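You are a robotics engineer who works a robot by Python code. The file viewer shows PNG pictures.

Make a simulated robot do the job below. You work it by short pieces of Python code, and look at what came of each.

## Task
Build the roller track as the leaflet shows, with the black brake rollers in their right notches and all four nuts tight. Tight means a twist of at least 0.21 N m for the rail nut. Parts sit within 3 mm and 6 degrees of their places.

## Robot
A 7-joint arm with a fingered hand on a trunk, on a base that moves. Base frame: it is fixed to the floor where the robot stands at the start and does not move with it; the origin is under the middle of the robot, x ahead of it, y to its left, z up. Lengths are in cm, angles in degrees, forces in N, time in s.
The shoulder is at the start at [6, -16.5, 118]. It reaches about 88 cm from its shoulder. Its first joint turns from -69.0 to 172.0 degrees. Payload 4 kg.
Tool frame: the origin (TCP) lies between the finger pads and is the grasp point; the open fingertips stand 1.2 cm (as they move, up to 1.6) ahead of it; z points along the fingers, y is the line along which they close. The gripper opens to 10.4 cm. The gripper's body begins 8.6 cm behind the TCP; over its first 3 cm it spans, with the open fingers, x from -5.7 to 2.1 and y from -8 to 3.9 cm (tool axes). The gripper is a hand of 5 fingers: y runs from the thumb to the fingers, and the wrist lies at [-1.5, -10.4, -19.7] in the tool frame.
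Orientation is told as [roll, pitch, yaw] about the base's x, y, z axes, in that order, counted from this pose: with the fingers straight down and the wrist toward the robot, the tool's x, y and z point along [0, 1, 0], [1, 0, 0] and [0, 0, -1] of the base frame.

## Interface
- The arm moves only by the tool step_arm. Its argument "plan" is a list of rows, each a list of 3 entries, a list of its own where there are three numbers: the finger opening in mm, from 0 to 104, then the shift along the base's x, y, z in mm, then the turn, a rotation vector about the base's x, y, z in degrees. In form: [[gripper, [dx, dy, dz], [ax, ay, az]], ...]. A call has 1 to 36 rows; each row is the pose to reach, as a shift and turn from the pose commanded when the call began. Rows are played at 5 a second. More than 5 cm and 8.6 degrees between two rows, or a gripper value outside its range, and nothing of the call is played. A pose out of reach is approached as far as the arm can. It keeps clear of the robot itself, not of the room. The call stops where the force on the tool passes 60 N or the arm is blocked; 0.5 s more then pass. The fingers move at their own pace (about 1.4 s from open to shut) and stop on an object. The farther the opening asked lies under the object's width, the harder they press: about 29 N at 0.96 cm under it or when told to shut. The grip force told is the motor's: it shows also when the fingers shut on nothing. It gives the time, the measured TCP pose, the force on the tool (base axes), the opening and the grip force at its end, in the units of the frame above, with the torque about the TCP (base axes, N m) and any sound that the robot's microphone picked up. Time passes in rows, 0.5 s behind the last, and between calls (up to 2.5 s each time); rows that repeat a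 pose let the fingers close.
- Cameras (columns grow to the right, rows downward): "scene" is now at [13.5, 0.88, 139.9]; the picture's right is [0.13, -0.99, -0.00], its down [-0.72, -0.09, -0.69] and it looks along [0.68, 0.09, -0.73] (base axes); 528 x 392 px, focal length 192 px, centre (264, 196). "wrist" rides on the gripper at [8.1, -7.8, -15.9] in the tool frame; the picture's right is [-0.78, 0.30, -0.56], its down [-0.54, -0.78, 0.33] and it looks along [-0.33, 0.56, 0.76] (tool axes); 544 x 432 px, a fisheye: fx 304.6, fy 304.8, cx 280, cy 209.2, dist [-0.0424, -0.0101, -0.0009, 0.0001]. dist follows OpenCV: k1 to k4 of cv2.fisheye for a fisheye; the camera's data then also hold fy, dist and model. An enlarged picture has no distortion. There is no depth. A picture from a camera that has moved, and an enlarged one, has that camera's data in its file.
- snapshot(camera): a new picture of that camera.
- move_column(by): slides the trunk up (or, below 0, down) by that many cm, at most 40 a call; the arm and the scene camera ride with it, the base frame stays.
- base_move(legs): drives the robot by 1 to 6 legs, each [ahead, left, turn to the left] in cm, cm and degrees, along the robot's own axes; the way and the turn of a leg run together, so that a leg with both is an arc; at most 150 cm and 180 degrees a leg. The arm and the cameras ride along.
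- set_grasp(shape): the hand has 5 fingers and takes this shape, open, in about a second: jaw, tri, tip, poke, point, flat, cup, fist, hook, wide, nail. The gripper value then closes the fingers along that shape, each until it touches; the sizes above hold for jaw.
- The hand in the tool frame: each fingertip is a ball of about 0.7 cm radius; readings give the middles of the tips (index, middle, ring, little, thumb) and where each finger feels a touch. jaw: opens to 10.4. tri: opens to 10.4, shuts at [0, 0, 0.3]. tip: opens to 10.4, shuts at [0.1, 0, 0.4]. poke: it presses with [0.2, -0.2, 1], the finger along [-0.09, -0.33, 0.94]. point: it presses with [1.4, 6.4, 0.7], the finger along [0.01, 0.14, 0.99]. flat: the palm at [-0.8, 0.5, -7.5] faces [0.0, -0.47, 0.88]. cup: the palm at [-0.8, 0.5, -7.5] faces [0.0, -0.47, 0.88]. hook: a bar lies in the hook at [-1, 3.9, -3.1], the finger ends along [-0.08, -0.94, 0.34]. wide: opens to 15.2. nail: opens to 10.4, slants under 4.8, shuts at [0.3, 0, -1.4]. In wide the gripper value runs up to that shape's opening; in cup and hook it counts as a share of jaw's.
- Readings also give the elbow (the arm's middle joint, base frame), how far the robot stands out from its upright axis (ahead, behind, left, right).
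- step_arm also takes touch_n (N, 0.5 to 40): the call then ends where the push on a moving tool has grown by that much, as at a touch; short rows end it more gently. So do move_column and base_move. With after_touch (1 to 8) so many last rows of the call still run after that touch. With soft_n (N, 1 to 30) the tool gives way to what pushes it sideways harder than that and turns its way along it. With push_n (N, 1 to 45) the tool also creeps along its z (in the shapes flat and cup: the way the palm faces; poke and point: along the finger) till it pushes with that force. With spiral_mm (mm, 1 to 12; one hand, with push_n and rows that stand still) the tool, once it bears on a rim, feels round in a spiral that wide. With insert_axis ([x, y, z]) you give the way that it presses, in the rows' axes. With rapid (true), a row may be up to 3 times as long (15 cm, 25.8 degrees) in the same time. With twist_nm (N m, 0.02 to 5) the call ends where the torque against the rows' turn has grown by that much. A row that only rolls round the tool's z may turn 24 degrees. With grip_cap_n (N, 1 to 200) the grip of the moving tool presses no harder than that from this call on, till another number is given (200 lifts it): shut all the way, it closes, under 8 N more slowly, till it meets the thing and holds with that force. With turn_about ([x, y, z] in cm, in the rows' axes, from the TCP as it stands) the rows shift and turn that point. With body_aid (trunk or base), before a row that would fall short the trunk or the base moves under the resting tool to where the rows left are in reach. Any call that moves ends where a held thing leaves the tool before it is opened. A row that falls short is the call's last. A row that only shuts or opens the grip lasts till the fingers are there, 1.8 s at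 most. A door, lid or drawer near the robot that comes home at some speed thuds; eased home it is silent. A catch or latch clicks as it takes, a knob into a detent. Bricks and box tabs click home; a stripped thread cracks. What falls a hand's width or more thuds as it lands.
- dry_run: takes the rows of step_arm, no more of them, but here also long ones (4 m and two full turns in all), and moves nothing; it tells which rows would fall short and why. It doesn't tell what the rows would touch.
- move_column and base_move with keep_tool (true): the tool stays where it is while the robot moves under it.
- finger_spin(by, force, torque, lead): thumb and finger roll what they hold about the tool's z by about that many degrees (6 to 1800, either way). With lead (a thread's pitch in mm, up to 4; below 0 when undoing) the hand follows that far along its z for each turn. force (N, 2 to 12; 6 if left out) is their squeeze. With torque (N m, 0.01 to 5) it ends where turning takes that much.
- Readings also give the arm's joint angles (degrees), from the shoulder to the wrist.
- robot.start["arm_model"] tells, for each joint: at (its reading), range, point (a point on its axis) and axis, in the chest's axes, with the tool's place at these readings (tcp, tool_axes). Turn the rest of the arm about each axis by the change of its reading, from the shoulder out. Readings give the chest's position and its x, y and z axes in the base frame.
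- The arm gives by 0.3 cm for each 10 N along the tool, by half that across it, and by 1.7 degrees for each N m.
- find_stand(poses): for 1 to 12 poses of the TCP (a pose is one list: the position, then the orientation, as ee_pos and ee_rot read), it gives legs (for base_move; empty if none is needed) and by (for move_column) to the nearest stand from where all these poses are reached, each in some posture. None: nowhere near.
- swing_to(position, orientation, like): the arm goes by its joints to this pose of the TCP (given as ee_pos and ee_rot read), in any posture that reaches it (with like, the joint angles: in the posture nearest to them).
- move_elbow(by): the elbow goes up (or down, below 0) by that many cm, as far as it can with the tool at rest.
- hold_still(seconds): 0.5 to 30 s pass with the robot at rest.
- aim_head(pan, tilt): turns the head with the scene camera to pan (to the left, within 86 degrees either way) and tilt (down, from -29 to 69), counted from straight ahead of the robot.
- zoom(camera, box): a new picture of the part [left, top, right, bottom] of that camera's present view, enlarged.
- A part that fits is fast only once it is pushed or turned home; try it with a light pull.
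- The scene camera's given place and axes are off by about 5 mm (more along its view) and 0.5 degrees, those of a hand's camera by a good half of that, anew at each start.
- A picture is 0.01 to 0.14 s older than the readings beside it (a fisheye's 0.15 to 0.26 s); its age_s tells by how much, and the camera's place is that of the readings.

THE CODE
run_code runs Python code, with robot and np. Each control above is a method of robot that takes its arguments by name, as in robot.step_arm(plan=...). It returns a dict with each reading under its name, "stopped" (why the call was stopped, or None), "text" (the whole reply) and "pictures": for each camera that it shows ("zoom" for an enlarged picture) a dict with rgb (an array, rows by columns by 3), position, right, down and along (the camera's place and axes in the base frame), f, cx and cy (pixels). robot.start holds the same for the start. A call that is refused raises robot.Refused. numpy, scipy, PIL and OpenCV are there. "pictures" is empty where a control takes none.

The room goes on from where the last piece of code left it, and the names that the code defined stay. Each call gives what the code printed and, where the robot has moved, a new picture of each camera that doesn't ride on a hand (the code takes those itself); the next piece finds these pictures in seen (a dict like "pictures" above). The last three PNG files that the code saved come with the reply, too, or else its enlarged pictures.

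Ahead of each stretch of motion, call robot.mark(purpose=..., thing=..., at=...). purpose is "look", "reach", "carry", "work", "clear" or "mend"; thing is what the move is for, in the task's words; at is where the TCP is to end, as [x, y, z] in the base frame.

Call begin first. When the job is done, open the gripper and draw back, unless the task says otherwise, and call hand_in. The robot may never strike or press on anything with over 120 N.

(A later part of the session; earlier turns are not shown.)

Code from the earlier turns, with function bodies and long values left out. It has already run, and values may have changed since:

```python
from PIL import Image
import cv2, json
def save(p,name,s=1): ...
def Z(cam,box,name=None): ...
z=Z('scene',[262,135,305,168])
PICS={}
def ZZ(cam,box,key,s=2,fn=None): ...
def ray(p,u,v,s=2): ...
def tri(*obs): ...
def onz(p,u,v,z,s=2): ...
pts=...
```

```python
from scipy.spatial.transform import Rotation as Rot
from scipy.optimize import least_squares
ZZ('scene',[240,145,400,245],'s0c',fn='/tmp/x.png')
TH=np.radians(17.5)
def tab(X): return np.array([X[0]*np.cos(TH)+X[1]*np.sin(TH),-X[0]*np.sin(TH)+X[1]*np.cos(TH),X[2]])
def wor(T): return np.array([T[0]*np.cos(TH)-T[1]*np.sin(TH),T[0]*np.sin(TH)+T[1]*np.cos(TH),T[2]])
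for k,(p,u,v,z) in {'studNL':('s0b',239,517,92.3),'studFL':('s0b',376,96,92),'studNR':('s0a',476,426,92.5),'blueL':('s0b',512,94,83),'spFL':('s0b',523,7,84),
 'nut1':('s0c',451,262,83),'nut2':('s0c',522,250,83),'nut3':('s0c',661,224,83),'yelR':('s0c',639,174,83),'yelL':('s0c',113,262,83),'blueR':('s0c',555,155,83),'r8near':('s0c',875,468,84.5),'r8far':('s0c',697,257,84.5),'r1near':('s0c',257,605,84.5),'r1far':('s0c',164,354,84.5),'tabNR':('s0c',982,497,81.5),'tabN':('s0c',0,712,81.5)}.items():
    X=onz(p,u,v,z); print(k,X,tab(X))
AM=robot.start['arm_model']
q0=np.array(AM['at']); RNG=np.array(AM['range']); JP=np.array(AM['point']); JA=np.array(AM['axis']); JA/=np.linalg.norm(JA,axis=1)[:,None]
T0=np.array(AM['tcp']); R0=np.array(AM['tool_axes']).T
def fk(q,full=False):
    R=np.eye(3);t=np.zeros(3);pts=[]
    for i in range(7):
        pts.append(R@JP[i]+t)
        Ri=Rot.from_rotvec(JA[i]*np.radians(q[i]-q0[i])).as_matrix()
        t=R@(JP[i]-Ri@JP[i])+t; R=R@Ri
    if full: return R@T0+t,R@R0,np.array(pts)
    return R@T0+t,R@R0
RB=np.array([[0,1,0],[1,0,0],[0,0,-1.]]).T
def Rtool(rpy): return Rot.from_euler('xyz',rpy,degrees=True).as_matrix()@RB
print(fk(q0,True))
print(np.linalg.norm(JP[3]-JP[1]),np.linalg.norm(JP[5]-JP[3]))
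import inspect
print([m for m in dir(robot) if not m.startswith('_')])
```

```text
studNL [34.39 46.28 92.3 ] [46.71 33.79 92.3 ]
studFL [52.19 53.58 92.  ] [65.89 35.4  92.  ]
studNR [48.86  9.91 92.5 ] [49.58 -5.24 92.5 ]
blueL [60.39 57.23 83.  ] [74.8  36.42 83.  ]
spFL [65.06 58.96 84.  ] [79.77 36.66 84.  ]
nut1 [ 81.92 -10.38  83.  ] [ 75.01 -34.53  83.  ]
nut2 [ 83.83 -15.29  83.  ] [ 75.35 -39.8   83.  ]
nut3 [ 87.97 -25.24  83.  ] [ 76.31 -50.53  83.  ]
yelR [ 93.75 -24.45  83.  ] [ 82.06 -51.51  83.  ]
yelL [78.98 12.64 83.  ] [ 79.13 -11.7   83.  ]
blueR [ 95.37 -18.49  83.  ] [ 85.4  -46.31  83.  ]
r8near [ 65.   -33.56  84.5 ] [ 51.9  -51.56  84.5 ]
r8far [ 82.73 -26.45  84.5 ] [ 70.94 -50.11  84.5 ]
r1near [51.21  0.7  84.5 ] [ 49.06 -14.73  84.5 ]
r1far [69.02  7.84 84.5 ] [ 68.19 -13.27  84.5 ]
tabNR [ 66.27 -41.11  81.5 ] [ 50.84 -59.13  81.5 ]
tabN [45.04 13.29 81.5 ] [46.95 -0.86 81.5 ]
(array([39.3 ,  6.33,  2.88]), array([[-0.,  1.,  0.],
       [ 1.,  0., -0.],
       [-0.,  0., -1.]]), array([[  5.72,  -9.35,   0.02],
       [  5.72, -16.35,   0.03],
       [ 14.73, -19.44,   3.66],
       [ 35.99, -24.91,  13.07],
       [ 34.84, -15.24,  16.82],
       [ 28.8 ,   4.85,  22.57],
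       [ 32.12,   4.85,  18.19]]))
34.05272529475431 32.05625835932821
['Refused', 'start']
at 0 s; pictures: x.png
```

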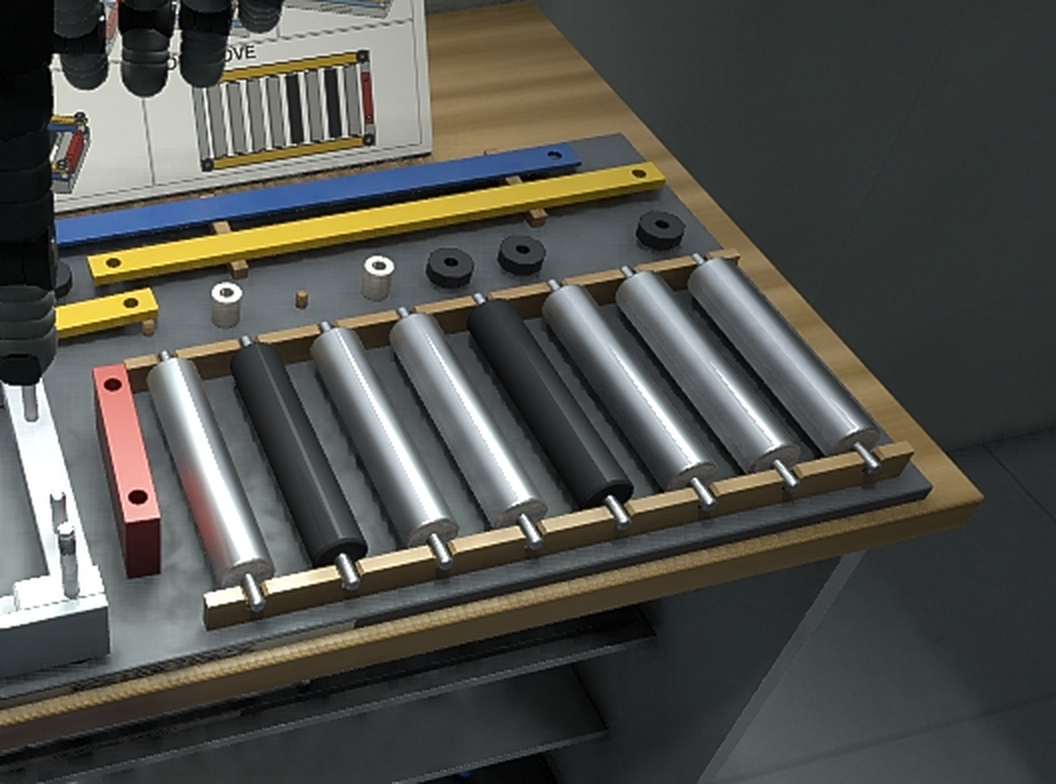

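```python
TH=np.radians(21.7); THD=21.7
for k,(p,u,v,z) in {'studNL':('s0b',239,517,92.3),'studFL':('s0b',376,96,92),'studNR':('s0a',476,426,92.5),'blueL':('s0b',512,94,83),'spFL':('s0b',523,7,84),
 'nut1':('s0c',451,262,83),'nut3':('s0c',661,224,83),'yelR':('s0c',639,174,83),'yelL':('s0c',113,262,83),'blueR':('s0c',555,155,83),'r8near':('s0c',875,468,84.5),'r8far':('s0c',697,257,84.5),'r1near':('s0c',257,605,84.5),'r1far':('s0c',164,354,84.5),'tabNR':('s0c',982,497,81.5),'tabN':('s0c',0,712,81.5),'redN':('s0c',137,497,87.3),'redF':('s0c',113,384,87.3)}.items():
    X=onz(p,u,v,z); print(k,tab(X))
# closed form-ish IK over swivel angle
def rotm(a,t):
    K=np.array([[0,-a[2],a[1]],[a[2],0,-a[0]],[-a[1],a[0],0]]);return np.eye(3)+np.sin(t)*K+(1-np.cos(t))*K@K
def fkJ(q):
    R=np.eye(3);t=np.zeros(3);P=[];A=[]
    for i in range(7):
        P.append(R@JP[i]+t);A.append(R@JA[i])
        Ri=rotm(JA[i],np.radians(q[i]-q0[i])); t=R@(JP[i]-Ri@JP[i])+t; R=R@Ri
    p=R@T0+t;P=np.array(P);A=np.array(A)
    return p,R@R0,np.vstack([np.cross(A,p-P).T,A.T*20]),P
def ik(p,R,q,n=60):
    q=np.array(q,float); mid=RNG.mean(1); half=(RNG[:,1]-RNG[:,0])/2
    for it in range(n):
        pp,RR,J,P=fkJ(q)
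        e=np.r_[p-pp,20*Rot.from_matrix(R@RR.T).as_rotvec()]
        Ji=J.T@np.linalg.inv(J@J.T+0.5*np.eye(6))
        dq=Ji@e
        if it<n-10:
            u=(q-mid)/half
            dq+=(np.eye(7)-np.linalg.pinv(J)@J)@(-0.3*u**5)
        m=np.abs(dq).max()
        if m>0.3:dq*=0.3/m
        q=np.clip(q+np.degrees(dq),RNG[:,0],RNG[:,1])
    return q,np.linalg.norm(e),P
def ikw(Tt,yaw,stand,q=None):
    # stand: a,b,heading(rel. table),chest z ; table coords
    a,b,h,z=stand; Rz=Rot.from_euler('z',h,degrees=True).as_matrix()
    p=Rz.T@(np.array(Tt)-[a,b,z]); R=Rz.T@Rtool([0,0,yaw])
    return ik(p,R,q0 if q is None else q)
tg={'stop':([61,-14,86],90),'r8':([58,-55,84],90),'n1':([58,26,87],90),'blueL':([77,11,83],0),'blueR':([82,-32,83],0),'near':([49,10,88],0),'spFL':([82,31,84],30),'nut3':([72,-56,83],0),'sNL':([49,30,93],30),'sNR':([49,-9,93],30),'sFL':([68,30,93],30)}
for stand in [(18,0,0,118),(18,0,0,128),(18,8,0,122),(15,0,10,122)]:
    print(stand)
    for k,(T,y) in tg.items():
        q,e,P=ikw(T,y,stand); print('  ',k,np.round(q),round(e,2),'elbow',P[3],'margin',np.round(np.minimum(q-RNG[:,0],RNG[:,1]-q).min()))
```

```text
studNL [49.06 30.28 92.3 ]
studFL [68.3  30.48 92.  ]
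studNR [49.06 -8.86 92.5 ]
blueL [77.27 30.84 83.  ]
spFL [82.24 30.72 84.  ]
nut1 [ 72.28 -39.93  83.  ]
nut3 [ 72.4  -55.98  83.  ]
yelR [ 78.07 -57.38  83.  ]
yelL [ 78.06 -17.46  83.  ]
blueR [ 81.78 -52.44  83.  ]
r8near [ 47.99 -55.22  84.5 ]
r8far [ 67.08 -55.17  84.5 ]
r1near [ 47.84 -18.28  84.5 ]
r1far [ 67.03 -18.23  84.5 ]
tabNR [ 46.37 -62.7   81.5 ]
tabN [46.76 -4.3  81.5 ]
redN [ 54.19 -13.43  87.3 ]
redF [ 62.65 -14.06  87.3 ]
(18, 0, 0, 118)
   stop [ 52.  61. -64. 109. 100. -63. -53.] 0.0 elbow [ 20.28 -45.36 -10.27] margin 35.0
   r8 [  47.   72.  -55.   45.  117.  -97. -121.] 0.0 elbow [ 15.43 -48.17  -7.23] margin 18.0
   n1 [ 66.   3. -83.  91.  69. -59.  -6.] 0.0 elbow [ 36.91 -16.09 -13.64] margin 26.0
   blueL [ 66.  10. -85.  82.  31. -77.  77.] 0.0 elbow [ 36.82 -20.27 -13.29] margin 33.0
   blueR [ 59.  56. -70.  80.  57. -48.  30.] 0.0 elbow [ 23.61 -43.59  -9.85] margin 64.0
   near [  88.    2. -111.  132.   47. -101.  133.] 0.0 elbow [ 39.72 -15.76  -1.81] margin 12.0
   spFL [ 72. -23. -81.  20.  52. -47.  26.] 8.32 elbow [34.86 -1.26 -9.07] margin 0.0
   nut3 [ 46.  75. -60.  64.  98. -39. -20.] 0.0 elbow [ 14.   -48.74  -6.47] margin 62.0
   sNL [ 86. -17. -97. 104.  48. -87.  94.] 0.0 elbow [37.65 -4.71 -2.16] margin 6.0
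   sNR [ 58.  72. -75. 144.  41. -72.  58.] 10.45 elbow [ 16.75 -47.99  -6.07] margin 0.0
   sFL [ 80. -10. -88.  78.  47. -72.  62.] 0.0 elbow [38.34 -8.4  -5.65] margin 13.0
(18, 0, 0, 128)
   stop [ 42.  56. -66. 100.  95. -56. -62.] 0.0 elbow [ 20.06 -43.65 -14.43] margin 44.0
   r8 [  44.   57.  -45.   23.  105.  -96. -135.] 0.0 elbow [ 20.24 -44.22 -13.09] margin 19.0
   n1 [ 53.   2. -83.  82.  62. -54. -15.] 0.0 elbow [ 33.21 -15.39 -20.05] margin 25.0
   blueL [ 53.   6. -79.  71.  18. -69.  72.] 0.0 elbow [ 32.98 -18.08 -20.3 ] margin 29.0
   blueR [ 51.  50. -71.  69.  53. -36.  30.] 0.0 elbow [ 24.47 -41.02 -14.09] margin 67.0
   near [  45.   13.  -97.  122.    6. -108.   99.] 0.0 elbow [ 29.14 -22.16 -24.  ] margin 7.0
   spFL [ 63. -23. -94.   2.  63. -33.  20.] 7.58 elbow [ 33.09  -1.26 -13.48] margin 0.0
   nut3 [ 33.  63. -46.  51.  98. -35. -32.] 0.0 elbow [ 16.18 -45.89 -13.31] margin 49.0
   sNL [ 55. -13. -95.  99.  20. -91.  78.] 0.0 elbow [ 32.41  -6.87 -18.87] margin 10.0
   sNR [ 35.  66. -77. 144.  17. -64.  57.] 2.3 elbow [ 15.2  -46.6  -12.39] margin 0.0
   sFL [ 63. -11. -86.  72.  32. -68.  58.] 0.0 elbow [ 35.32  -7.93 -14.55] margin 12.0
(18, 8, 0, 122)
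   stop [ 43.  67. -60. 101. 106. -63. -70.] 0.0 elbow [ 16.64 -47.01 -10.  ] margin 43.0
   r8 [  57.   63.  -57.   19.  107. -104. -137.] 4.02 elbow [ 24.79 -43.43  -7.88] margin 11.0
   n1 [ 59.  16. -81. 100.  68. -58. -11.] 0.0 elbow [ 34.46 -23.69 -16.69] margin 39.0
   blueL [ 59.  21. -80.  88.  26. -73.  72.] 0.0 elbow [ 33.61 -26.73 -16.52] margin 42.0
   blueR [ 55.  57. -68.  67.  69. -39.  12.] 0.0 elbow [ 22.73 -43.8  -10.79] margin 65.0
   near [  65.   24. -106.  140.   22. -108.  112.] 0.0 elbow [ 34.28 -28.47 -14.  ] margin 4.0
   spFL [ 65. -10. -80.  45.  44. -50.  33.] 0.0 elbow [ 35.96  -8.3  -13.4 ] margin 13.0
   nut3 [ 46.  59. -36.  28.  96. -51. -51.] 0.0 elbow [ 20.27 -44.75 -11.86] margin 26.0
   sNL [  79.   -4. -101.  118.   39.  -89.   95.] 0.0 elbow [ 38.84 -12.1   -6.65] margin 19.0
   sNR [ 43.  91. -72. 144.  38. -47.  47.] 6.38 elbow [  6.94 -50.38  -0.32] margin 0.0
   sFL [ 73.   3. -87.  92.  41. -73.  62.] 0.0 elbow [ 38.35 -16.4   -9.72] margin 26.0
(15, 0, 10, 122)
   stop [ 43.  70. -62. 105. 104. -55. -60.] 0.0 elbow [ 15.41 -47.74  -8.93] margin 39.0
   r8 [  31.   72.  -39.   32.  116.  -97. -130.] 0.0 elbow [ 13.11 -48.29  -9.16] margin 18.0
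   n1 [ 61.  14. -79.  89.  67. -56.  -9.] 0.0 elbow [ 35.23 -22.41 -15.84] margin 37.0
   blueL [ 60.  20. -79.  80.  27. -73.  76.] 0.0 elbow [ 34.4  -25.86 -15.67] margin 42.0
   blueR [ 53.  64. -70.  74.  60. -39.  31.] 0.0 elbow [ 19.53 -46.    -9.46] margin 70.0
   near [  74.   18. -108.  130.   34. -105.  125.] 0.0 elbow [ 37.32 -24.78  -9.45] margin 10.0
   spFL [ 71. -23. -74.   2.  56. -37.  14.] 0.45 elbow [34.81 -1.62 -9.78] margin 0.0
   nut3 [ 27.  78. -48.  56. 113. -33. -31.] 0.0 elbow [ 10.66 -49.35  -6.76] margin 51.0
   sNL [ 79.  -4. -98. 105.  40. -87.  93.] 0.0 elbow [ 38.81 -11.88  -6.67] margin 19.0
   sNR [ 45.  82. -73. 144.  30. -62.  62.] 8.03 elbow [ 10.86 -49.74  -4.26] margin 0.0
   sFL [ 74.   1. -85.  78.  42. -71.  61.] 0.0 elbow [ 38.47 -15.22  -9.24] margin 24.0
at 0 s; pictures: none, as the robot has not moved
```

```python
import time
CAL={'scene':np.zeros(6),'wrist':np.zeros(6)}
def pose(p,cal=None):
    R=np.array([p['right'],p['down'],p['along']],float).T
    U,_,Vt=np.linalg.svd(R);R=U@Vt
    c=CAL[p['cam']] if cal is None else cal
    o=np.array(p['position'],float)+R@c[:3]; R=R@Rot.from_rotvec(np.radians(c[3:6])).as_matrix()
    if 'adj' in p:
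        dR,dt=p['adj']; o=dR@o+dt; R=dR@R
    return o,R
def proj(p,X,cal=None):
    o,R=pose(p,cal); c=(np.asarray(X,float)-o)@R
    if p.get('model')=='fisheye':
        r=np.hypot(c[...,0],c[...,1]);th=np.arctan2(r,c[...,2]);k=p['dist']
        td=th*(1+k[0]*th**2+k[1]*th**4+k[2]*th**6+k[3]*th**8)
        return np.stack([p['cx']+p['f']*td*c[...,0]/r,p['cy']+p['fy']*td*c[...,1]/r],-1)
    return np.stack([p['cx']+p['f']*c[...,0]/c[...,2],p['cy']+p['f']*c[...,1]/c[...,2]],-1)
def ray(p,u,v,s=2):
    if isinstance(p,str): p=PICS[p]
    o,R=pose(p); d=R@np.array([(u/s-p['cx'])/p['f'],(v/s-p['cy'])/p['f'],1]); return o,d/np.linalg.norm(d)
def wor(T):
    T=np.asarray(T,float);return T@Rot.from_euler('z',TH).as_matrix().T
def tab(X):
    return np.asarray(X,float)@Rot.from_euler('z',TH).as_matrix()
def snap(cam):
    p=robot.snapshot(camera=cam)['pictures'][cam];p['cam']=cam;return p
def zoomat(base,X,half=None):
    cam=base['cam'];H,W=base['rgb'].shape[:2]
    u,v=proj(base,X)
    if not(0<u<W and 0<v<H): return None
    hw,hh=(44,32.7) if cam=='scene' else (36,36)
    if half: hw,hh=half,half*hh/hw
    u=np.clip(u,hw,W-hw);v=np.clip(v,hh,H-hh)
    p=robot.zoom(camera=cam,box=[float(u-hw),float(v-hh),float(u+hw),float(v+hh)])['pictures']['zoom'];p['cam']=cam;return p
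def ortho(p,C,ha,hb,res):
    # top view in table axes: up = +a, right = -b
    na=int(round(2*ha/res));nb=int(round(2*hb/res))
    aa=C[0]+ha-(np.arange(na)+0.5)*res; bb=C[1]+hb-(np.arange(nb)+0.5)*res
    A,B=np.meshgrid(aa,bb,indexing='ij');T=np.stack([A,B,np.full_like(A,C[2])],-1)
    uv=(proj(p,wor(T))-0.5).astype(np.float32)
    return cv2.remap(np.asarray(p['rgb']).astype(np.uint8),uv[...,0],uv[...,1],cv2.INTER_CUBIC)
F={'sNL':[49.06,30.3,92.3],'sFL':[68.3,30.4,92.3],'sNR':[49.06,-8.9,92.4],'sFR':[68.3,-8.9,92.3],'pN':[54.5,-9.3,88.3],'pF':[63,-9.3,88.3],'rN':[54.2,-13.5,87.3],'rF':[62.7,-14.1,87.3],
'b1L':[77.3,30.8,83],'b1R':[77.3,-8.7,83],'b2L':[81.8,-12.8,83],'b2R':[81.8,-52.4,83],'y1R':[73.8,-18.2,83],'y2L':[78.06,-17.5,83],'y2R':[78.07,-57.4,83],
'p1':[82.2,30.7,84],'p2':[82.2,-4,84],'p3':[72.4,-24.2,84],'p4':[72.4,-34.7,84],'n0':[77.5,-13,83],'n1':[72.3,-39.9,83],'n2':[72.3,-45.2,83],'n3':[72.4,-56,83]}
F={k:np.array(v,float) for k,v in F.items()}
VIEWS={}
def survey(tag,cam,names=None):
    b=snap(cam);V={'base':b,'tiles':{},'cam':cam}
    for k in (names or F):
        X=wor(F[k]);o,R=pose(b)
        d=(X-o)/np.linalg.norm(X-o)
        if d@R[:,2]<np.cos(np.radians(56)):continue
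        p=zoomat(b,X)
        if p is not None:V['tiles'][k]=p
    VIEWS[tag]=V;return V
from PIL import ImageDraw
def sheet(tag,fn,h=2.0,n=176,marks=None):
    V=VIEWS[tag];ks=list(V['tiles']);cols=6;rows=(len(ks)+cols-1)//cols
    S=Image.new('RGB',(cols*n,rows*n))
    for i,k in enumerate(ks):
        im=Image.fromarray(ortho(V['tiles'][k],F[k],h,h,2*h/n));d=ImageDraw.Draw(im);d.text((2,2),k,fill=(0,255,0))
        d.line([n/2-3,n/2,n/2+3,n/2],fill=(255,0,255));d.line([n/2,n/2-3,n/2,n/2+3],fill=(255,0,255))
        if marks and k in marks:
            (a,b,r)=marks[k][:3];x=n/2-(b-F[k][1])*n/2/h;y=n/2-(a-F[k][0])*n/2/h;r=r*n/2/h
            d.ellipse([x-r,y-r,x+r,y+r],outline=(0,255,0))
        S.paste(im,((i%cols)*n,(i//cols)*n))
    S.save(fn)
t=time.time()
survey('S0','scene');survey('W0','wrist');print(time.time()-t)
sheet('S0','a.png');sheet('W0','b.png')
print({k:round(p['f']) for k,p in VIEWS['W0']['tiles'].items()})
```

```text
39.68256497383118
{'sNR': 1918, 'sFR': 1873, 'pN': 1954, 'pF': 1918, 'rN': 2029, 'rF': 2029, 'b1L': 307, 'b1R': 1791, 'b2L': 1839, 'b2R': 2029, 'y1R': 2029, 'y2L': 1986, 'y2R': 2029, 'p1': 322, 'p2': 1611, 'p3': 2029, 'p4': 2029, 'n0': 1912, 'n1': 2029, 'n2': 2029, 'n3': 2029}
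at 0 s; pictures: a.png, b.png
```

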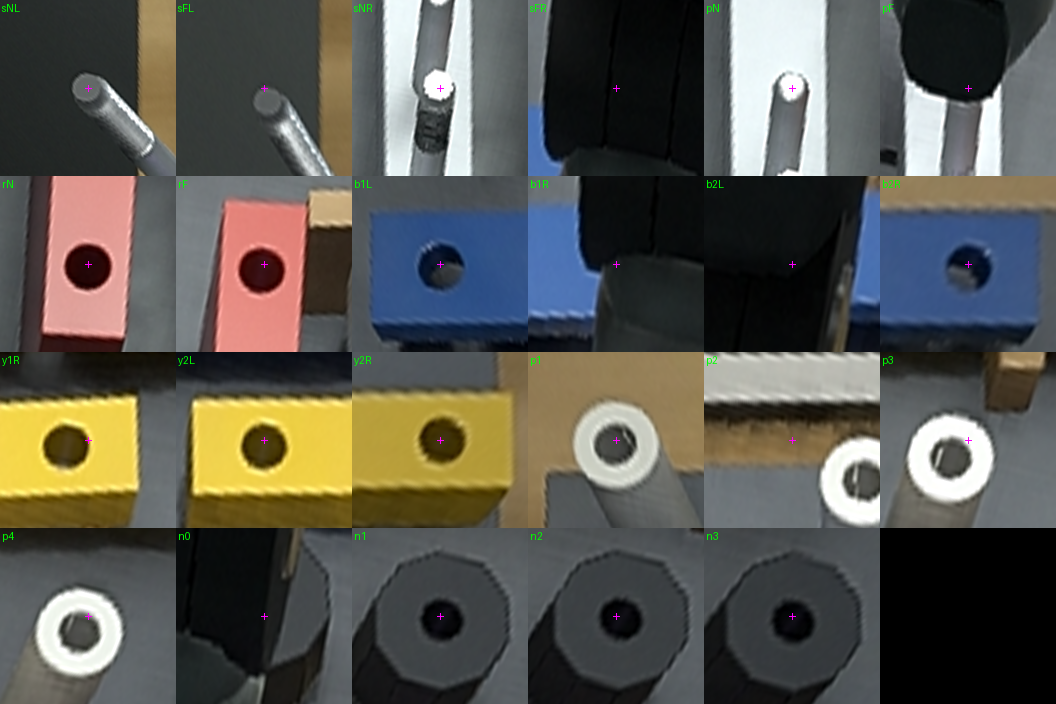

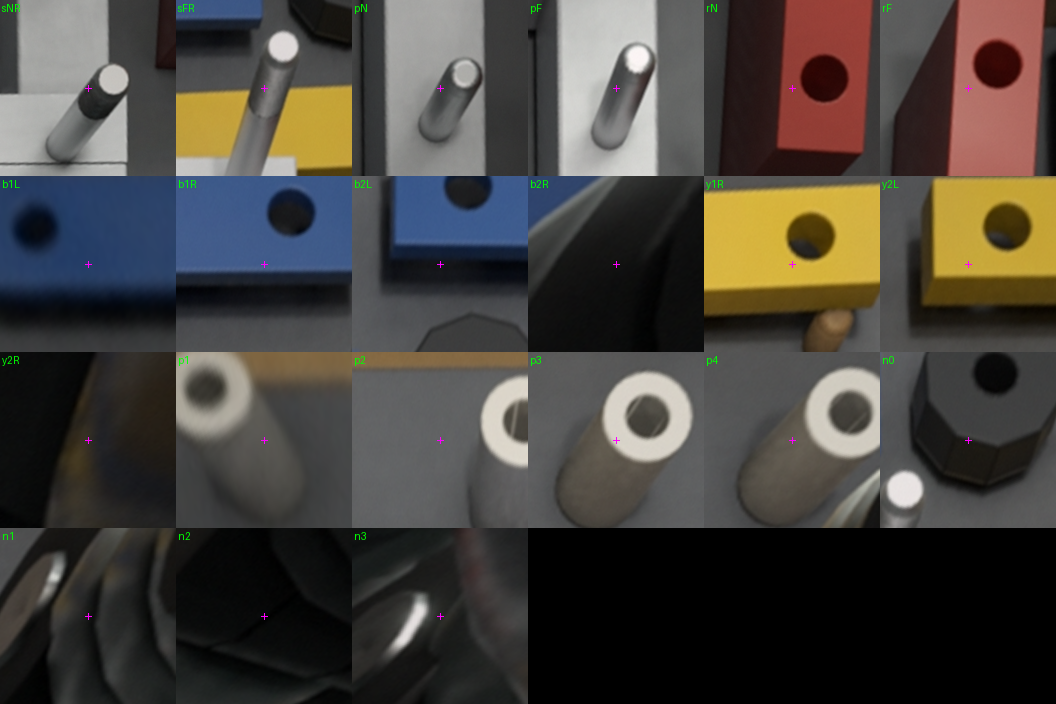

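```python
from scipy.ndimage import map_coordinates, gaussian_filter
RAD={'s':0.33,'r':0.53,'b':0.53,'y':0.53,'n':0.46,'p':0.98,'pN':0.28,'pF':0.28}
def rad(k): return RAD.get(k,RAD[k[0]])
def fitcircle(p,C,r,search=1.5,res=None,rtol=0.12,pol=0):
    h=search+r+0.5; res=res or 0.02
    im=ortho(p,C,h,h,res).astype(np.float32); n=im.shape[0]
    g=np.log(gaussian_filter(im,(1.2,1.2,0))+20)
    gy=np.gradient(g,axis=0);gx=np.gradient(g,axis=1)
    ang=np.linspace(0,2*np.pi,48,endpoint=False);best=None
    m=int(search/res);c0=(n-1)/2
    off=np.arange(-m,m+1,2);Y,X=np.meshgrid(off,off,indexing='ij')
    for rr in r*np.array([1-rtol,1,1+rtol]):
        S=np.zeros(Y.shape)
        for t in ang:
            yy=np.round(c0+Y+rr/res*np.sin(t)).astype(int);xx=np.round(c0+X+rr/res*np.cos(t)).astype(int)
            d=(gx[yy,xx]*np.cos(t)+gy[yy,xx]*np.sin(t))
            d=np.abs(d).max(-1) if pol==0 else np.maximum(pol*d.mean(-1),0)
            S+=np.sqrt(d)
        i=np.unravel_index(S.argmax(),S.shape)
        if best is None or S[i]>best[0]:best=(S[i],c0+X[i],c0+Y[i],rr/res)
    _,cx,cy,rr=best
    gl=gaussian_filter(im,(0.8,0.8,0))
    ang=np.linspace(0,2*np.pi,72,endpoint=False)
    for w in (0.1,0.07):
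        rs=np.arange(-w/res,w/res+0.01,0.25)+rr
        xs=cx+np.outer(np.cos(ang),rs);ys=cy+np.outer(np.sin(ang),rs)
        pr=np.stack([map_coordinates(gl[...,c],[ys,xs],order=1) for c in range(3)],-1)
        d=np.gradient(pr,axis=1); d=np.linalg.norm(d,axis=-1) if pol==0 else np.maximum(pol*d.sum(-1),0)
        j=d.argmax(1);mx=d.max(1)
        W=np.clip(d-0.6*mx[:,None],0,None)*(np.abs(np.arange(len(rs))[None]-j[:,None])<10)
        re=(W*rs).sum(1)/(W.sum(1)+1e-9);ok=(j>0)&(j<len(rs)-1)&(mx>0.25*np.median(mx))
        if ok.sum()<20:return None
        ex=cx+re*np.cos(ang);ey=cy+re*np.sin(ang)
        s=least_squares(lambda v:np.hypot(ex[ok]-v[0],ey[ok]-v[1])-v[2],[cx,cy,rr],loss='cauchy',f_scale=0.6)
        cx,cy,rr=s.x; inl=(np.abs(s.fun)<1.0).sum()/72
    a=C[0]-(cy-c0)*res;b=C[1]-(cx-c0)*res
    return np.array([a,b,rr*res,inl])
def pol(k): return -1 if k[0]=='p' and k[1].isdigit() else (1 if k[0] in 'rbyn' else 0)
def detect(tag,search=1.6,skip=(),thr=0.55,fn=None):
    V=VIEWS[tag];V['obs']={};mk={}
    for k,p in V['tiles'].items():
        if k in skip:continue
        c=fitcircle(p,F[k],rad(k),search,pol=pol(k))
        if c is None or c[3]<thr:continue
        mk[k]=c;V['obs'][k]=proj(p,wor([c[0],c[1],F[k][2]]))
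    V['mk']=mk
    if fn:sheet(tag,fn,marks=mk)
    return mk
for t,fn in(('S0','a.png'),('W0','b.png')):
    for k,c in detect(t,1.9,fn=fn).items():print(t,k,c)
tg={'stop':([58.5,-14,86],90),'r8':([58,-55,84],90),'r8up':([58,-55,93],90),'n1':([58,26,87],90),'blueL':([77,11,83],0),'yelL':([73.5,2,83],0),'blueR':([82,-32,83],0),'near':([49,10.5,87],0),'nearup':([49,10.5,96],0),'spFL':([82,31,84],30),'nut3':([72,-56,83],0),'sNL':([49,30,93],45),'sNR':([49,-9,93],90),'sFL':([68,30,93],30)}
for stand in [(16,-5,0,120),(14,-5,10,120),(14,-5,10,126),(15,-2,15,122)]:
    print(stand)
    for k,(T,y) in tg.items():
        q,e,P=ikw(T,y,stand); print('  ',k,np.round(q),round(e,2),'margin',np.round(np.minimum(q-RNG[:,0],RNG[:,1]-q).min()))
```

```text
S0 sNL [49.07 30.33  0.32  0.85]
S0 sNR [49.12 -8.87  0.33  0.76]
S0 pN [54.53 -9.29  0.28  0.74]
S0 rN [ 54.13 -13.5    0.53   1.  ]
S0 rF [ 62.55 -14.05   0.52   1.  ]
S0 b1L [77.22 30.77  0.52  0.83]
S0 b2R [ 81.69 -52.4    0.52   0.78]
S0 y1R [ 73.64 -17.7    0.51   0.81]
S0 y2L [ 77.91 -17.5    0.52   0.96]
S0 y2R [ 78.06 -57.45   0.52   0.88]
S0 p1 [82.08 30.7   0.97  0.93]
S0 p2 [81.26 -5.62  0.98  0.93]
S0 p3 [ 71.98 -23.81   0.97   0.93]
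S0 p4 [ 72.02 -34.5    0.97   0.96]
S0 n1 [ 72.2  -39.95   0.47   0.92]
S0 n2 [ 72.22 -45.32   0.47   0.79]
S0 n3 [ 72.26 -56.04   0.47   0.86]
W0 sNR [49.25 -9.49  0.33  1.  ]
W0 sFR [69.24 -9.34  0.34  1.  ]
W0 pN [54.82 -9.86  0.3   0.83]
W0 pF [63.65 -9.79  0.29  0.76]
W0 rN [ 54.42 -14.24   0.54   1.  ]
W0 rF [ 63.24 -14.78   0.55   0.94]
W0 b1R [78.47 -9.32  0.54  1.  ]
W0 b2L [ 83.57 -13.44   0.54   1.  ]
W0 y1R [ 74.43 -18.63   0.54   1.  ]
W0 y2L [ 78.9  -18.39   0.54   1.  ]
W0 p1 [83.33 32.01  1.02  0.64]
W0 p2 [82.62 -5.93  1.01  0.99]
W0 p3 [ 72.93 -24.92   1.01   1.  ]
W0 p4 [ 73.02 -36.03   1.01   1.  ]
W0 n0 [ 79.02 -13.63   0.49   0.97]
(16, -5, 0, 120)
   stop [ 52.  55. -68. 110.  93. -60. -46.] 0.0 margin 34.0
   r8 [  42.   71.  -52.   55.  117.  -90. -114.] 0.0 margin 25.0
   r8up [  57.   78.  -61.   62.  121.  -95. -107.] 0.0 margin 20.0
   n1 [ 65.  -6. -83.  76.  70. -57. -12.] 0.0 margin 17.0
   blueL [ 64.  -0. -83.  67.  28. -74.  73.] 0.0 margin 23.0
   yelL [ 62.  17. -83.  89.  28. -77.  76.] 0.0 margin 38.0
   blueR [ 59.  49. -71.  77.  51. -49.  35.] 0.0 margin 66.0
   near [  79.   -3. -108.  119.   41. -102.  124.] 0.0 margin 13.0
   nearup [ 103.   -5. -105.  123.   63.  -93.  131.] 0.0 margin 18.0
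   spFL [ 70. -23. -91.   2.  64. -41.  21.] 14.48 margin 0.0
   nut3 [ 49.  72. -65.  70.  89. -35.  -7.] 0.0 margin 68.0
   sNL [ 74. -18. -92.  93.  41. -78.  69.] 0.0 margin 5.0
   sNR [ 59.  58. -71. 134.  85. -60. -21.] 0.0 margin 10.0
   sFL [ 77. -20. -87.  60.  45. -68.  56.] 0.0 margin 3.0
(14, -5, 10, 120)
   stop [ 48.  67. -65. 112.  97. -54. -48.] 0.0 margin 32.0
   r8 [  32.   82.  -54.   53.  131.  -85. -120.] 0.0 margin 30.0
   r8up [  59.   89.  -73.   61.  131.  -91. -113.] 0.0 margin 24.0
   n1 [ 65.   5. -79.  80.  70. -56. -10.] 0.0 margin 28.0
   blueL [ 65.  12. -81.  72.  30. -74.  76.] 0.0 margin 35.0
   yelL [ 62.  28. -81.  92.  29. -77.  78.] 0.0 margin 38.0
   blueR [ 56.  60. -70.  78.  54. -45.  38.] 0.0 margin 66.0
   near [  80.    8. -108.  121.   42. -101.  127.] 0.0 margin 14.0
   nearup [ 103.    6. -108.  126.   63.  -93.  133.] 0.0 margin 18.0
   spFL [ 72. -23. -92.   2.  70. -39.  20.] 9.13 margin 0.0
   nut3 [ 41.  83. -66.  69. 102. -29. -12.] 0.0 margin 62.0
   sNL [ 78.  -7. -92.  97.  43. -78.  72.] 0.0 margin 16.0
   sNR [ 55.  71. -68. 135.  88. -55. -22.] 0.0 margin 9.0
   sFL [ 77.  -8. -85.  65.  45. -69.  58.] 0.0 margin 15.0
(14, -5, 10, 126)
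   stop [ 42.  64. -67. 106.  95. -50. -53.] 0.0 margin 38.0
   r8 [  20.   71.  -34.   44.  119.  -88. -123.] 0.0 margin 27.0
   r8up [  42.   85.  -64.   57.  133.  -86. -118.] 0.0 margin 29.0
   n1 [ 58.   4. -80.  75.  67. -53. -15.] 0.0 margin 27.0
   blueL [ 58.   9. -78.  64.  23. -68.  74.] 0.0 margin 32.0
   yelL [ 53.  25. -77.  86.  21. -72.  76.] 0.0 margin 43.0
   blueR [ 51.  56. -71.  71.  51. -39.  38.] 0.0 margin 69.0
   near [  59.   12. -101.  116.   22. -105.  113.] 0.0 margin 10.0
   nearup [  88.    7. -109.  123.   49.  -99.  130.] 0.0 margin 16.0
   spFL [  65.  -23. -102.    2.   75.  -34.   23.] 11.05 margin 0.0
   nut3 [ 29.  75. -56.  61. 103. -26. -19.] 0.0 margin 59.0
   sNL [ 64.  -6. -90.  93.  31. -78.  67.] 0.0 margin 17.0
   sNR [ 48.  69. -71. 131.  80. -49. -25.] 0.0 margin 13.0
   sFL [ 69.  -9. -83.  61.  37. -65.  56.] 0.0 margin 14.0
(15, -2, 15, 122)
   stop [ 41.  79. -65. 113. 104. -46. -57.] 0.0 margin 31.0
   r8 [  15.   83.  -46.   43.  140.  -87. -131.] 0.0 margin 24.0
   r8up [  65.   94.  -89.   53.  139.  -91. -123.] 0.0 margin 24.0
   n1 [ 61.  16. -78.  90.  66. -55.  -6.] 0.0 margin 39.0
   blueL [ 60.  23. -79.  81.  27. -75.  78.] 0.0 margin 40.0
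   yelL [ 56.  39. -78.  99.  26. -75.  80.] 0.0 margin 40.0
   blueR [ 50.  70. -71.  79.  57. -38.  38.] 0.0 margin 65.0
   near [  72.   18. -108.  128.   34. -106.  127.] 0.0 margin 9.0
   nearup [  99.   14. -111.  134.   58.  -98.  138.] 0.0 margin 10.0
   spFL [ 71. -21. -72.   7.  51. -40.  20.] 0.14 margin 2.0
   nut3 [ 29.  87. -65.  62. 130. -23. -35.] 0.0 margin 34.0
   sNL [ 75.   3. -94. 106.  39. -80.  77.] 0.0 margin 26.0
   sNR [ 47.  85. -68. 138.  91. -45. -30.] 0.0 margin 6.0
   sFL [ 74.   4. -85.  78.  41. -72.  63.] 0.0 margin 27.0
at 0 s; pictures: a.png, b.png
```

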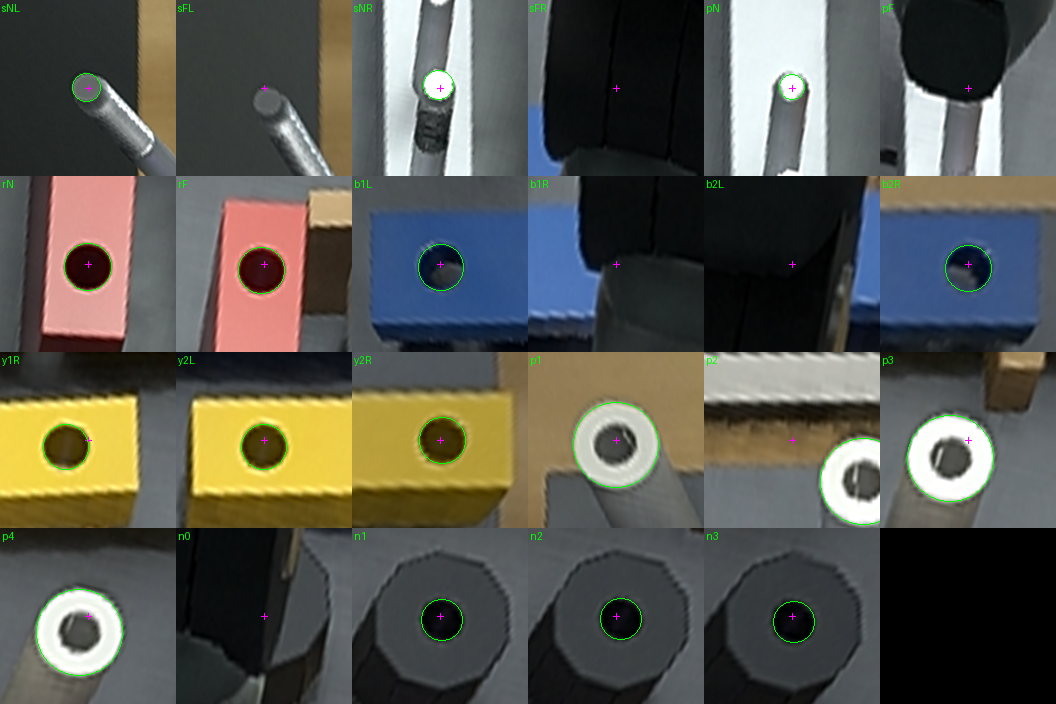

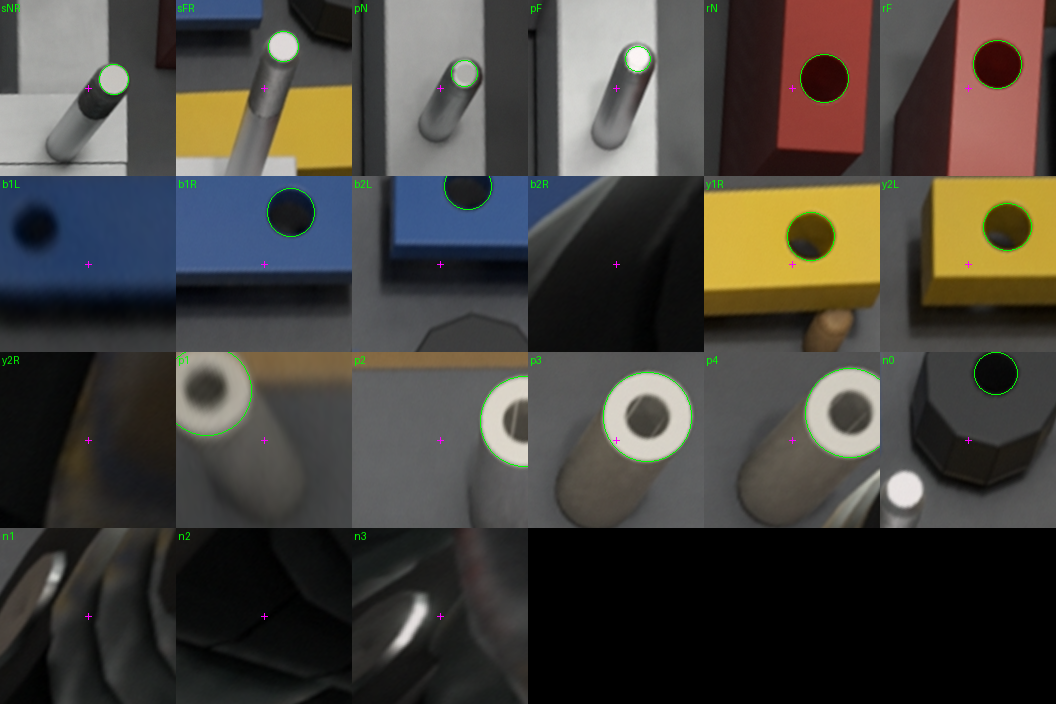

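```python
LOG=[]
def show(r,extra=()):
    global ST
    ST=r;LOG.append({k:v for k,v in r.items() if k!='pictures'})
    t=r['text'].split('\n')
    print('| stopped:',r['stopped'],'| tab',tab(r['ee_pos']),'rot',np.round(np.array(r['ee_rot'])-[0,0,THD],2),'F',tab(r['wrist_force']),'M',tab(r['moment']),'open',r['opening'],'grip',r['finger_force'],'q',r['joint angles'])
    known=('clock','ee_pos','ee_rot','wrist_force','moment','opening','finger_force','shape','fingertips','joint angles','elbow','trunk travel','robot x','stands out','chest','head pan')
    for l in t:
        if (not l.startswith(known)) or l.startswith(tuple(extra) or ('~',)): print('   ',l)
    return r
robot.mark(purpose='reach',thing='red end stop',at=[round(float(x),1) for x in wor([52.9,8.9,120.7])])
r=show(robot.base_move(legs=[[15.2,-2.2,31.7]]),('robot x','chest','stands'))
survey('S1','scene');survey('W1','wrist')
detect('S1',1.9,fn='a.png');detect('W1',1.9,fn='b.png');save(VIEWS['W1']['base'],'c.png',2)
```

```text
| stopped: None | tab [ 52.91   9.32 120.73] rot [ 0.1  0.3 10. ] F [ 0.3  0.2 -0.3] M [-0.03  0.01 -0.01] open 10.36 grip 0.1 q [111.7, 17.8, -67.2, 115.5, 84.1, -112.2, 93.7]
    robot x, y, heading: [15.23, 2.03, 31.7]
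    stands out: [47.6, 24.0, 24.0, 32.0]
    chest position: [15.35, 2.15, 118.01]
    chest axes: [[0.8506, 0.5257, -0.0027], [-0.5257, 0.8506, 0.0013], [0.003, 0.0003, 1.0]]
at 2 s; pictures: scene, a.png, b.png, c.png
```

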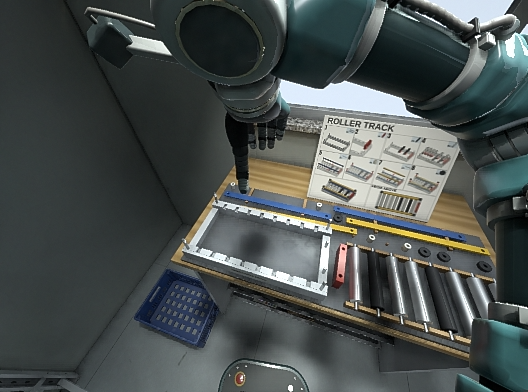

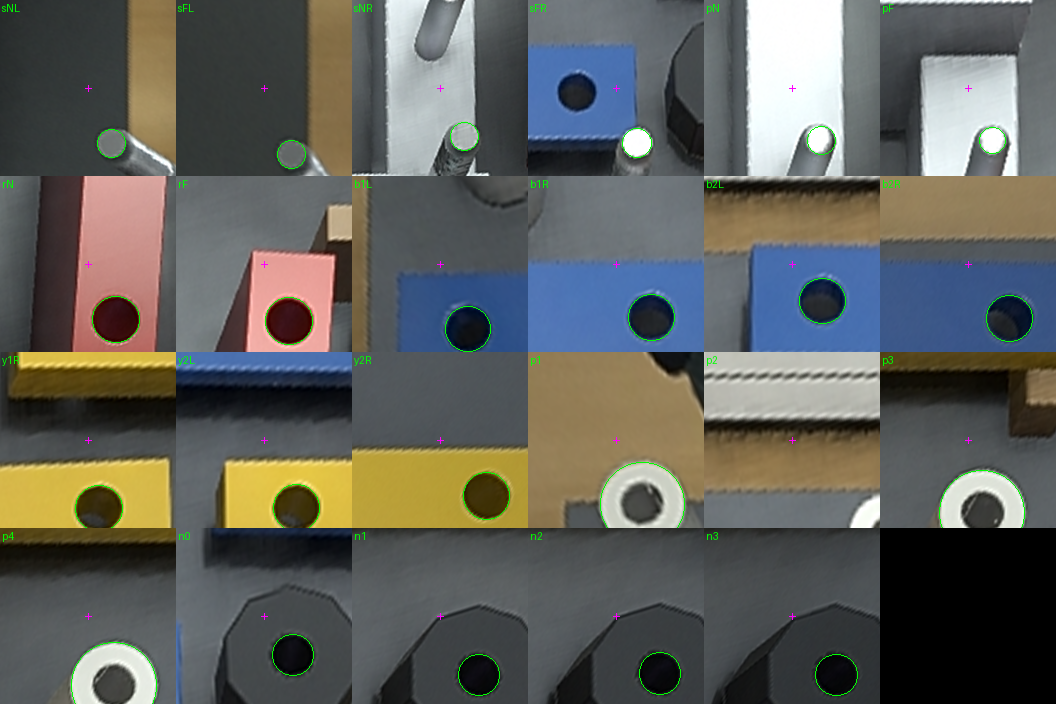

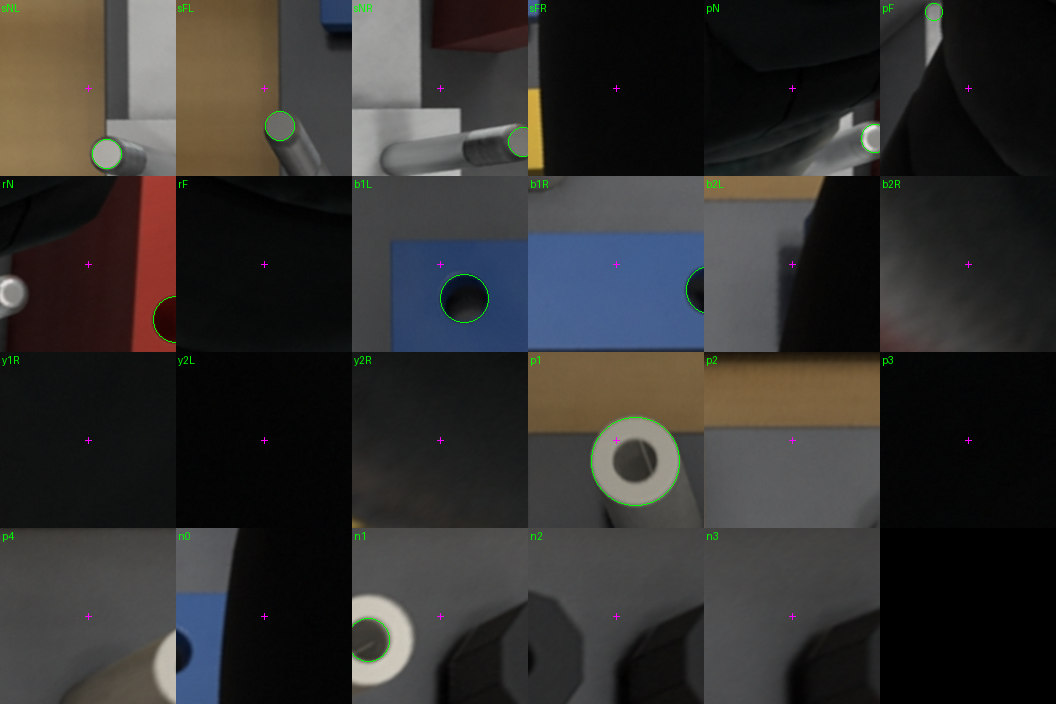

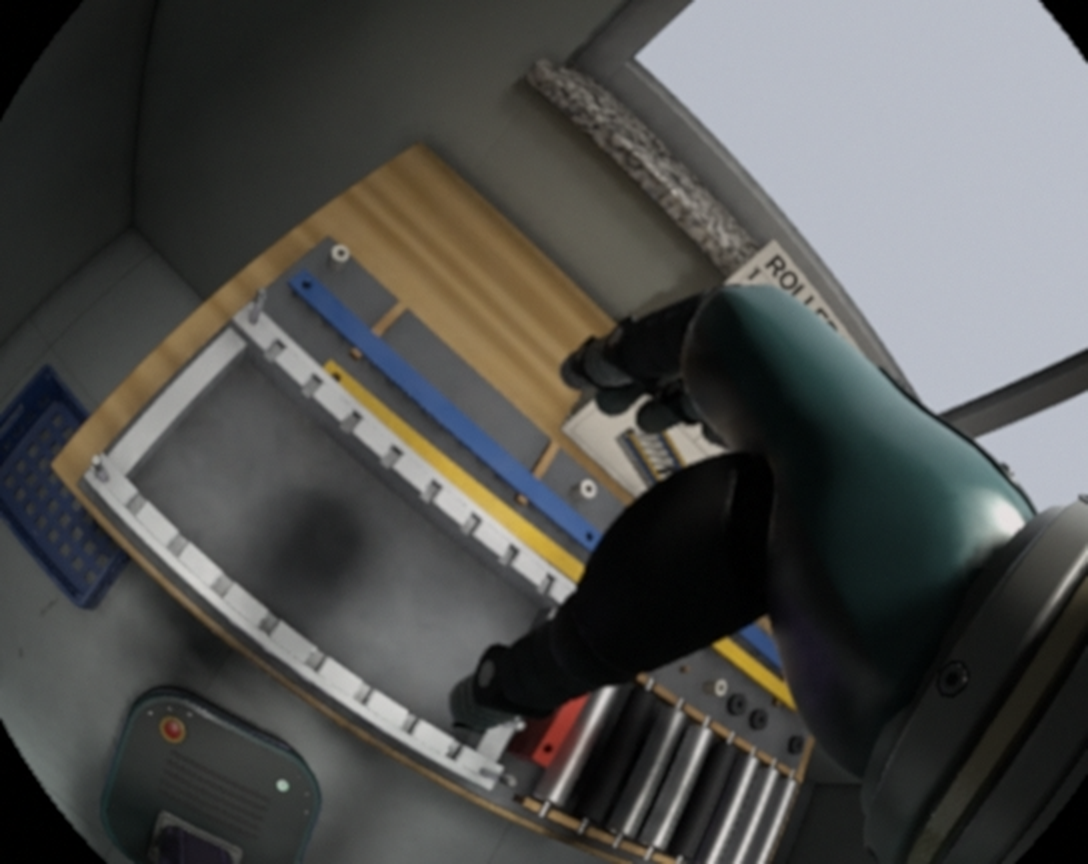

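```python
for k in ('pF','n1','pN'): VIEWS['W1']['obs'].pop(k,None)
VIEWS['W0']['obs'].pop('p1',None)
STAND={'S0':0,'W0':0,'S1':1,'W1':1}
CUR=1
SADJ={0:np.zeros(3),1:np.zeros(3)}
ZG={'s':['sNL','sFL','sNR','sFR'],'pin':['pN','pF'],'r':['rN','rF'],'b':['b1L','b1R','b2L','b2R'],'y':['y1L','y1R','y2L','y2R'],'p':['p1','p2','p3','p4'],'n':['n0','n1','n2','n3']}
def adj_of(v):
    dR=Rot.from_euler('z',v[2],degrees=True).as_matrix();c=wor([60,0,0])
    return dR,c-dR@c+wor([v[0],v[1],0])
def BA(tags=None,vs=(0.03,0.04),verbose=True,apply=True,fixcal=False):
    tags=tags or [t for t in VIEWS if VIEWS[t].get('obs')]
    ks=sorted({k for t in tags for k in VIEWS[t]['obs']})
    sts=sorted({STAND[t] for t in tags}-{CUR})
    x0=np.r_[CAL['scene'],CAL['wrist'],np.concatenate([F[k] for k in ks]),np.concatenate([SADJ[s] for s in sts]+[[]]),np.zeros(6*len(tags))]
    o1=12+3*len(ks);o2=o1+3*len(sts);ki={k:i for i,k in enumerate(ks)}
    D=[]
    for t in tags:
        V=VIEWS[t];b=V['base'];R=np.array([b['right'],b['down'],b['along']],float).T;U,_,Vt=np.linalg.svd(R);R=U@Vt
        idx=[ki[k] for k in V['obs']]
        d=np.array([[(V['obs'][k][0]-V['tiles'][k]['cx'])/V['tiles'][k]['f'],(V['obs'][k][1]-V['tiles'][k]['cy'])/V['tiles'][k]['f'],1] for k in V['obs']]);d/=np.linalg.norm(d,axis=1)[:,None]
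        D.append((np.array(b['position'],float),R,idx,d))
    Rt=Rot.from_euler('z',TH).as_matrix()
    def res(x,detail=False):
        P=x[12:o1].reshape(-1,3);Pw=P@Rt.T;out=[];det={}
        for j,t in enumerate(tags):
            o,R,idx,d=D[j];sc=VIEWS[t]['cam']=='scene';c=(x[:6] if sc else x[6:12])+x[o2+6*j:o2+6*j+6]
            o=o+R@c[:3];R=R@Rot.from_rotvec(np.radians(c[3:])).as_matrix()
            if STAND[t]!=CUR:
                i=sts.index(STAND[t]);dR,dt=adj_of(x[o1+3*i:o1+3*i+3]);o=dR@o+dt;R=dR@R
            v=Pw[idx]-o;dw=d@R.T;e=v-dw*(v*dw).sum(1)[:,None]
            det[t]=e;sig=0.008+np.linalg.norm(v,axis=1)[:,None]*(0.0003 if sc else 0.0002)
            out.append((e/sig).ravel())
        if detail:return det
        if fixcal: out.append((x[:12]-x0[:12])/0.001)
        out+= [x[:3]/0.6,x[3:6]/0.5,x[6:9]/0.35,x[9:12]/0.3,(x[o2:].reshape(-1,6)/np.array([vs[0]]*3+[vs[1]]*3)).ravel(),(P-x0[12:o1].reshape(-1,3)).ravel()/20]
        for g,l in ZG.items():
            z=[P[ki[k],2] for k in l if k in ki]
            if len(z)>1:out.append((np.array(z)-np.mean(z))/0.015)
        return np.concatenate(out)
    s=least_squares(res,x0,loss='soft_l1',f_scale=2.0);x=s.x
    cov=np.linalg.inv(s.jac.T@s.jac);sd=np.sqrt(np.diag(cov))
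    if apply:
        CAL['scene']=x[:6].copy();CAL['wrist']=x[6:12].copy()
        for k in ks:F[k]=x[12+3*ki[k]:15+3*ki[k]].copy()
        for i,st in enumerate(sts):
            SADJ[st]=x[o1+3*i:o1+3*i+3].copy()
        for t in VIEWS:
            if t in STAND and STAND[t] in sts:
                for p in list(VIEWS[t]['tiles'].values())+[VIEWS[t]['base']]:p['adj']=adj_of(SADJ[STAND[t]])
    if verbose:
        print('cost',round(s.cost,1),'n',len(s.fun),len(x));print('scene',x[:6],'+-',sd[:6]);print('wrist',x[6:12],'+-',sd[6:12]);print('stands',x[o1:o2],'+-',sd[o1:o2])
        det=res(x,True)
        for j,t in enumerate(tags):
            e=np.linalg.norm(det[t],axis=1);print(t,'rms',round(float(np.sqrt((e**2).mean())),3),'worst',list(VIEWS[t]['obs'])[e.argmax()],round(float(e.max()),3),'view adj',x[o2+6*j:o2+6*j+6])
        if verbose>1:
            for k in ks:print(k,F[k],'+-',sd[12+3*ki[k]:15+3*ki[k]])
    return s
s=BA(verbose=2)
```

```text
cost 8.1 n 308 108
scene [ 0.17 -0.69 -0.72  0.3  -0.19 -0.08] +- [0.4  0.44 0.54 0.09 0.2  0.21]
wrist [-0.23  0.07  0.24 -0.32  0.13 -0.17] +- [0.33 0.34 0.34 0.18 0.14 0.21]
stands [-0.54 -0.31 -0.02] +- [0.38 0.44 0.05]
S0 rms 0.007 worst p2 0.02 view adj [ 0.   -0.   -0.    0.01 -0.   -0.02]
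W0 rms 0.006 worst pN 0.015 view adj [-0.01  0.    0.01 -0.02 -0.01  0.01]
S1 rms 0.013 worst pN 0.052 view adj [-0.    0.    0.   -0.    0.    0.02]
W1 rms 0.003 worst b1R 0.004 view adj [ 0.01 -0.   -0.01  0.01  0.01 -0.02]
b1L [73.5  28.69 87.28] +- [1.04 0.62 1.54]
b1R [73.76 -8.85 87.28] +- [1.04 0.73 1.54]
b2L [ 78.39 -12.61  87.28] +- [1.18 0.83 1.54]
b2R [ 78.02 -50.19  87.28] +- [1.2  1.92 1.54]
n0 [ 74.27 -12.78  87.27] +- [1.07 0.83 1.55]
n1 [ 68.93 -38.37  87.27] +- [0.94 1.56 1.55]
n2 [ 68.96 -43.46  87.27] +- [0.95 1.71 1.55]
n3 [ 69.03 -53.63  87.27] +- [0.96 2.02 1.55]
p1 [78.31 28.74 88.08] +- [1.18 0.63 1.52]
p2 [77.63 -5.79 88.08] +- [1.16 0.65 1.52]
p3 [ 68.82 -23.12  88.08] +- [0.92 1.12 1.52]
p4 [ 68.9  -33.29  88.08] +- [0.93 1.41 1.52]
pF [60.6  -9.35 91.67] +- [0.68 0.73 1.41]
pN [52.48 -9.43 91.67] +- [0.49 0.72 1.41]
rF [ 60.22 -13.95  90.74] +- [0.68 0.85 1.44]
rN [ 52.11 -13.45  90.74] +- [0.49 0.83 1.44]
sFL [65.43 28.67 95.43] +- [0.81 0.61 1.3 ]
sFR [65.69 -8.91 95.43] +- [0.82 0.72 1.3 ]
sNL [47.16 28.57 95.43] +- [0.39 0.6  1.3 ]
sNR [47.4  -9.04 95.43] +- [0.4  0.71 1.3 ]
y1R [ 69.85 -17.2   87.63] +- [0.94 0.95 1.54]
y2L [ 73.88 -17.    87.63] +- [1.06 0.95 1.54]
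y2R [ 74.15 -54.64  87.63] +- [1.1  2.05 1.54]
at 2 s; pictures: none, as the robot has not moved
```

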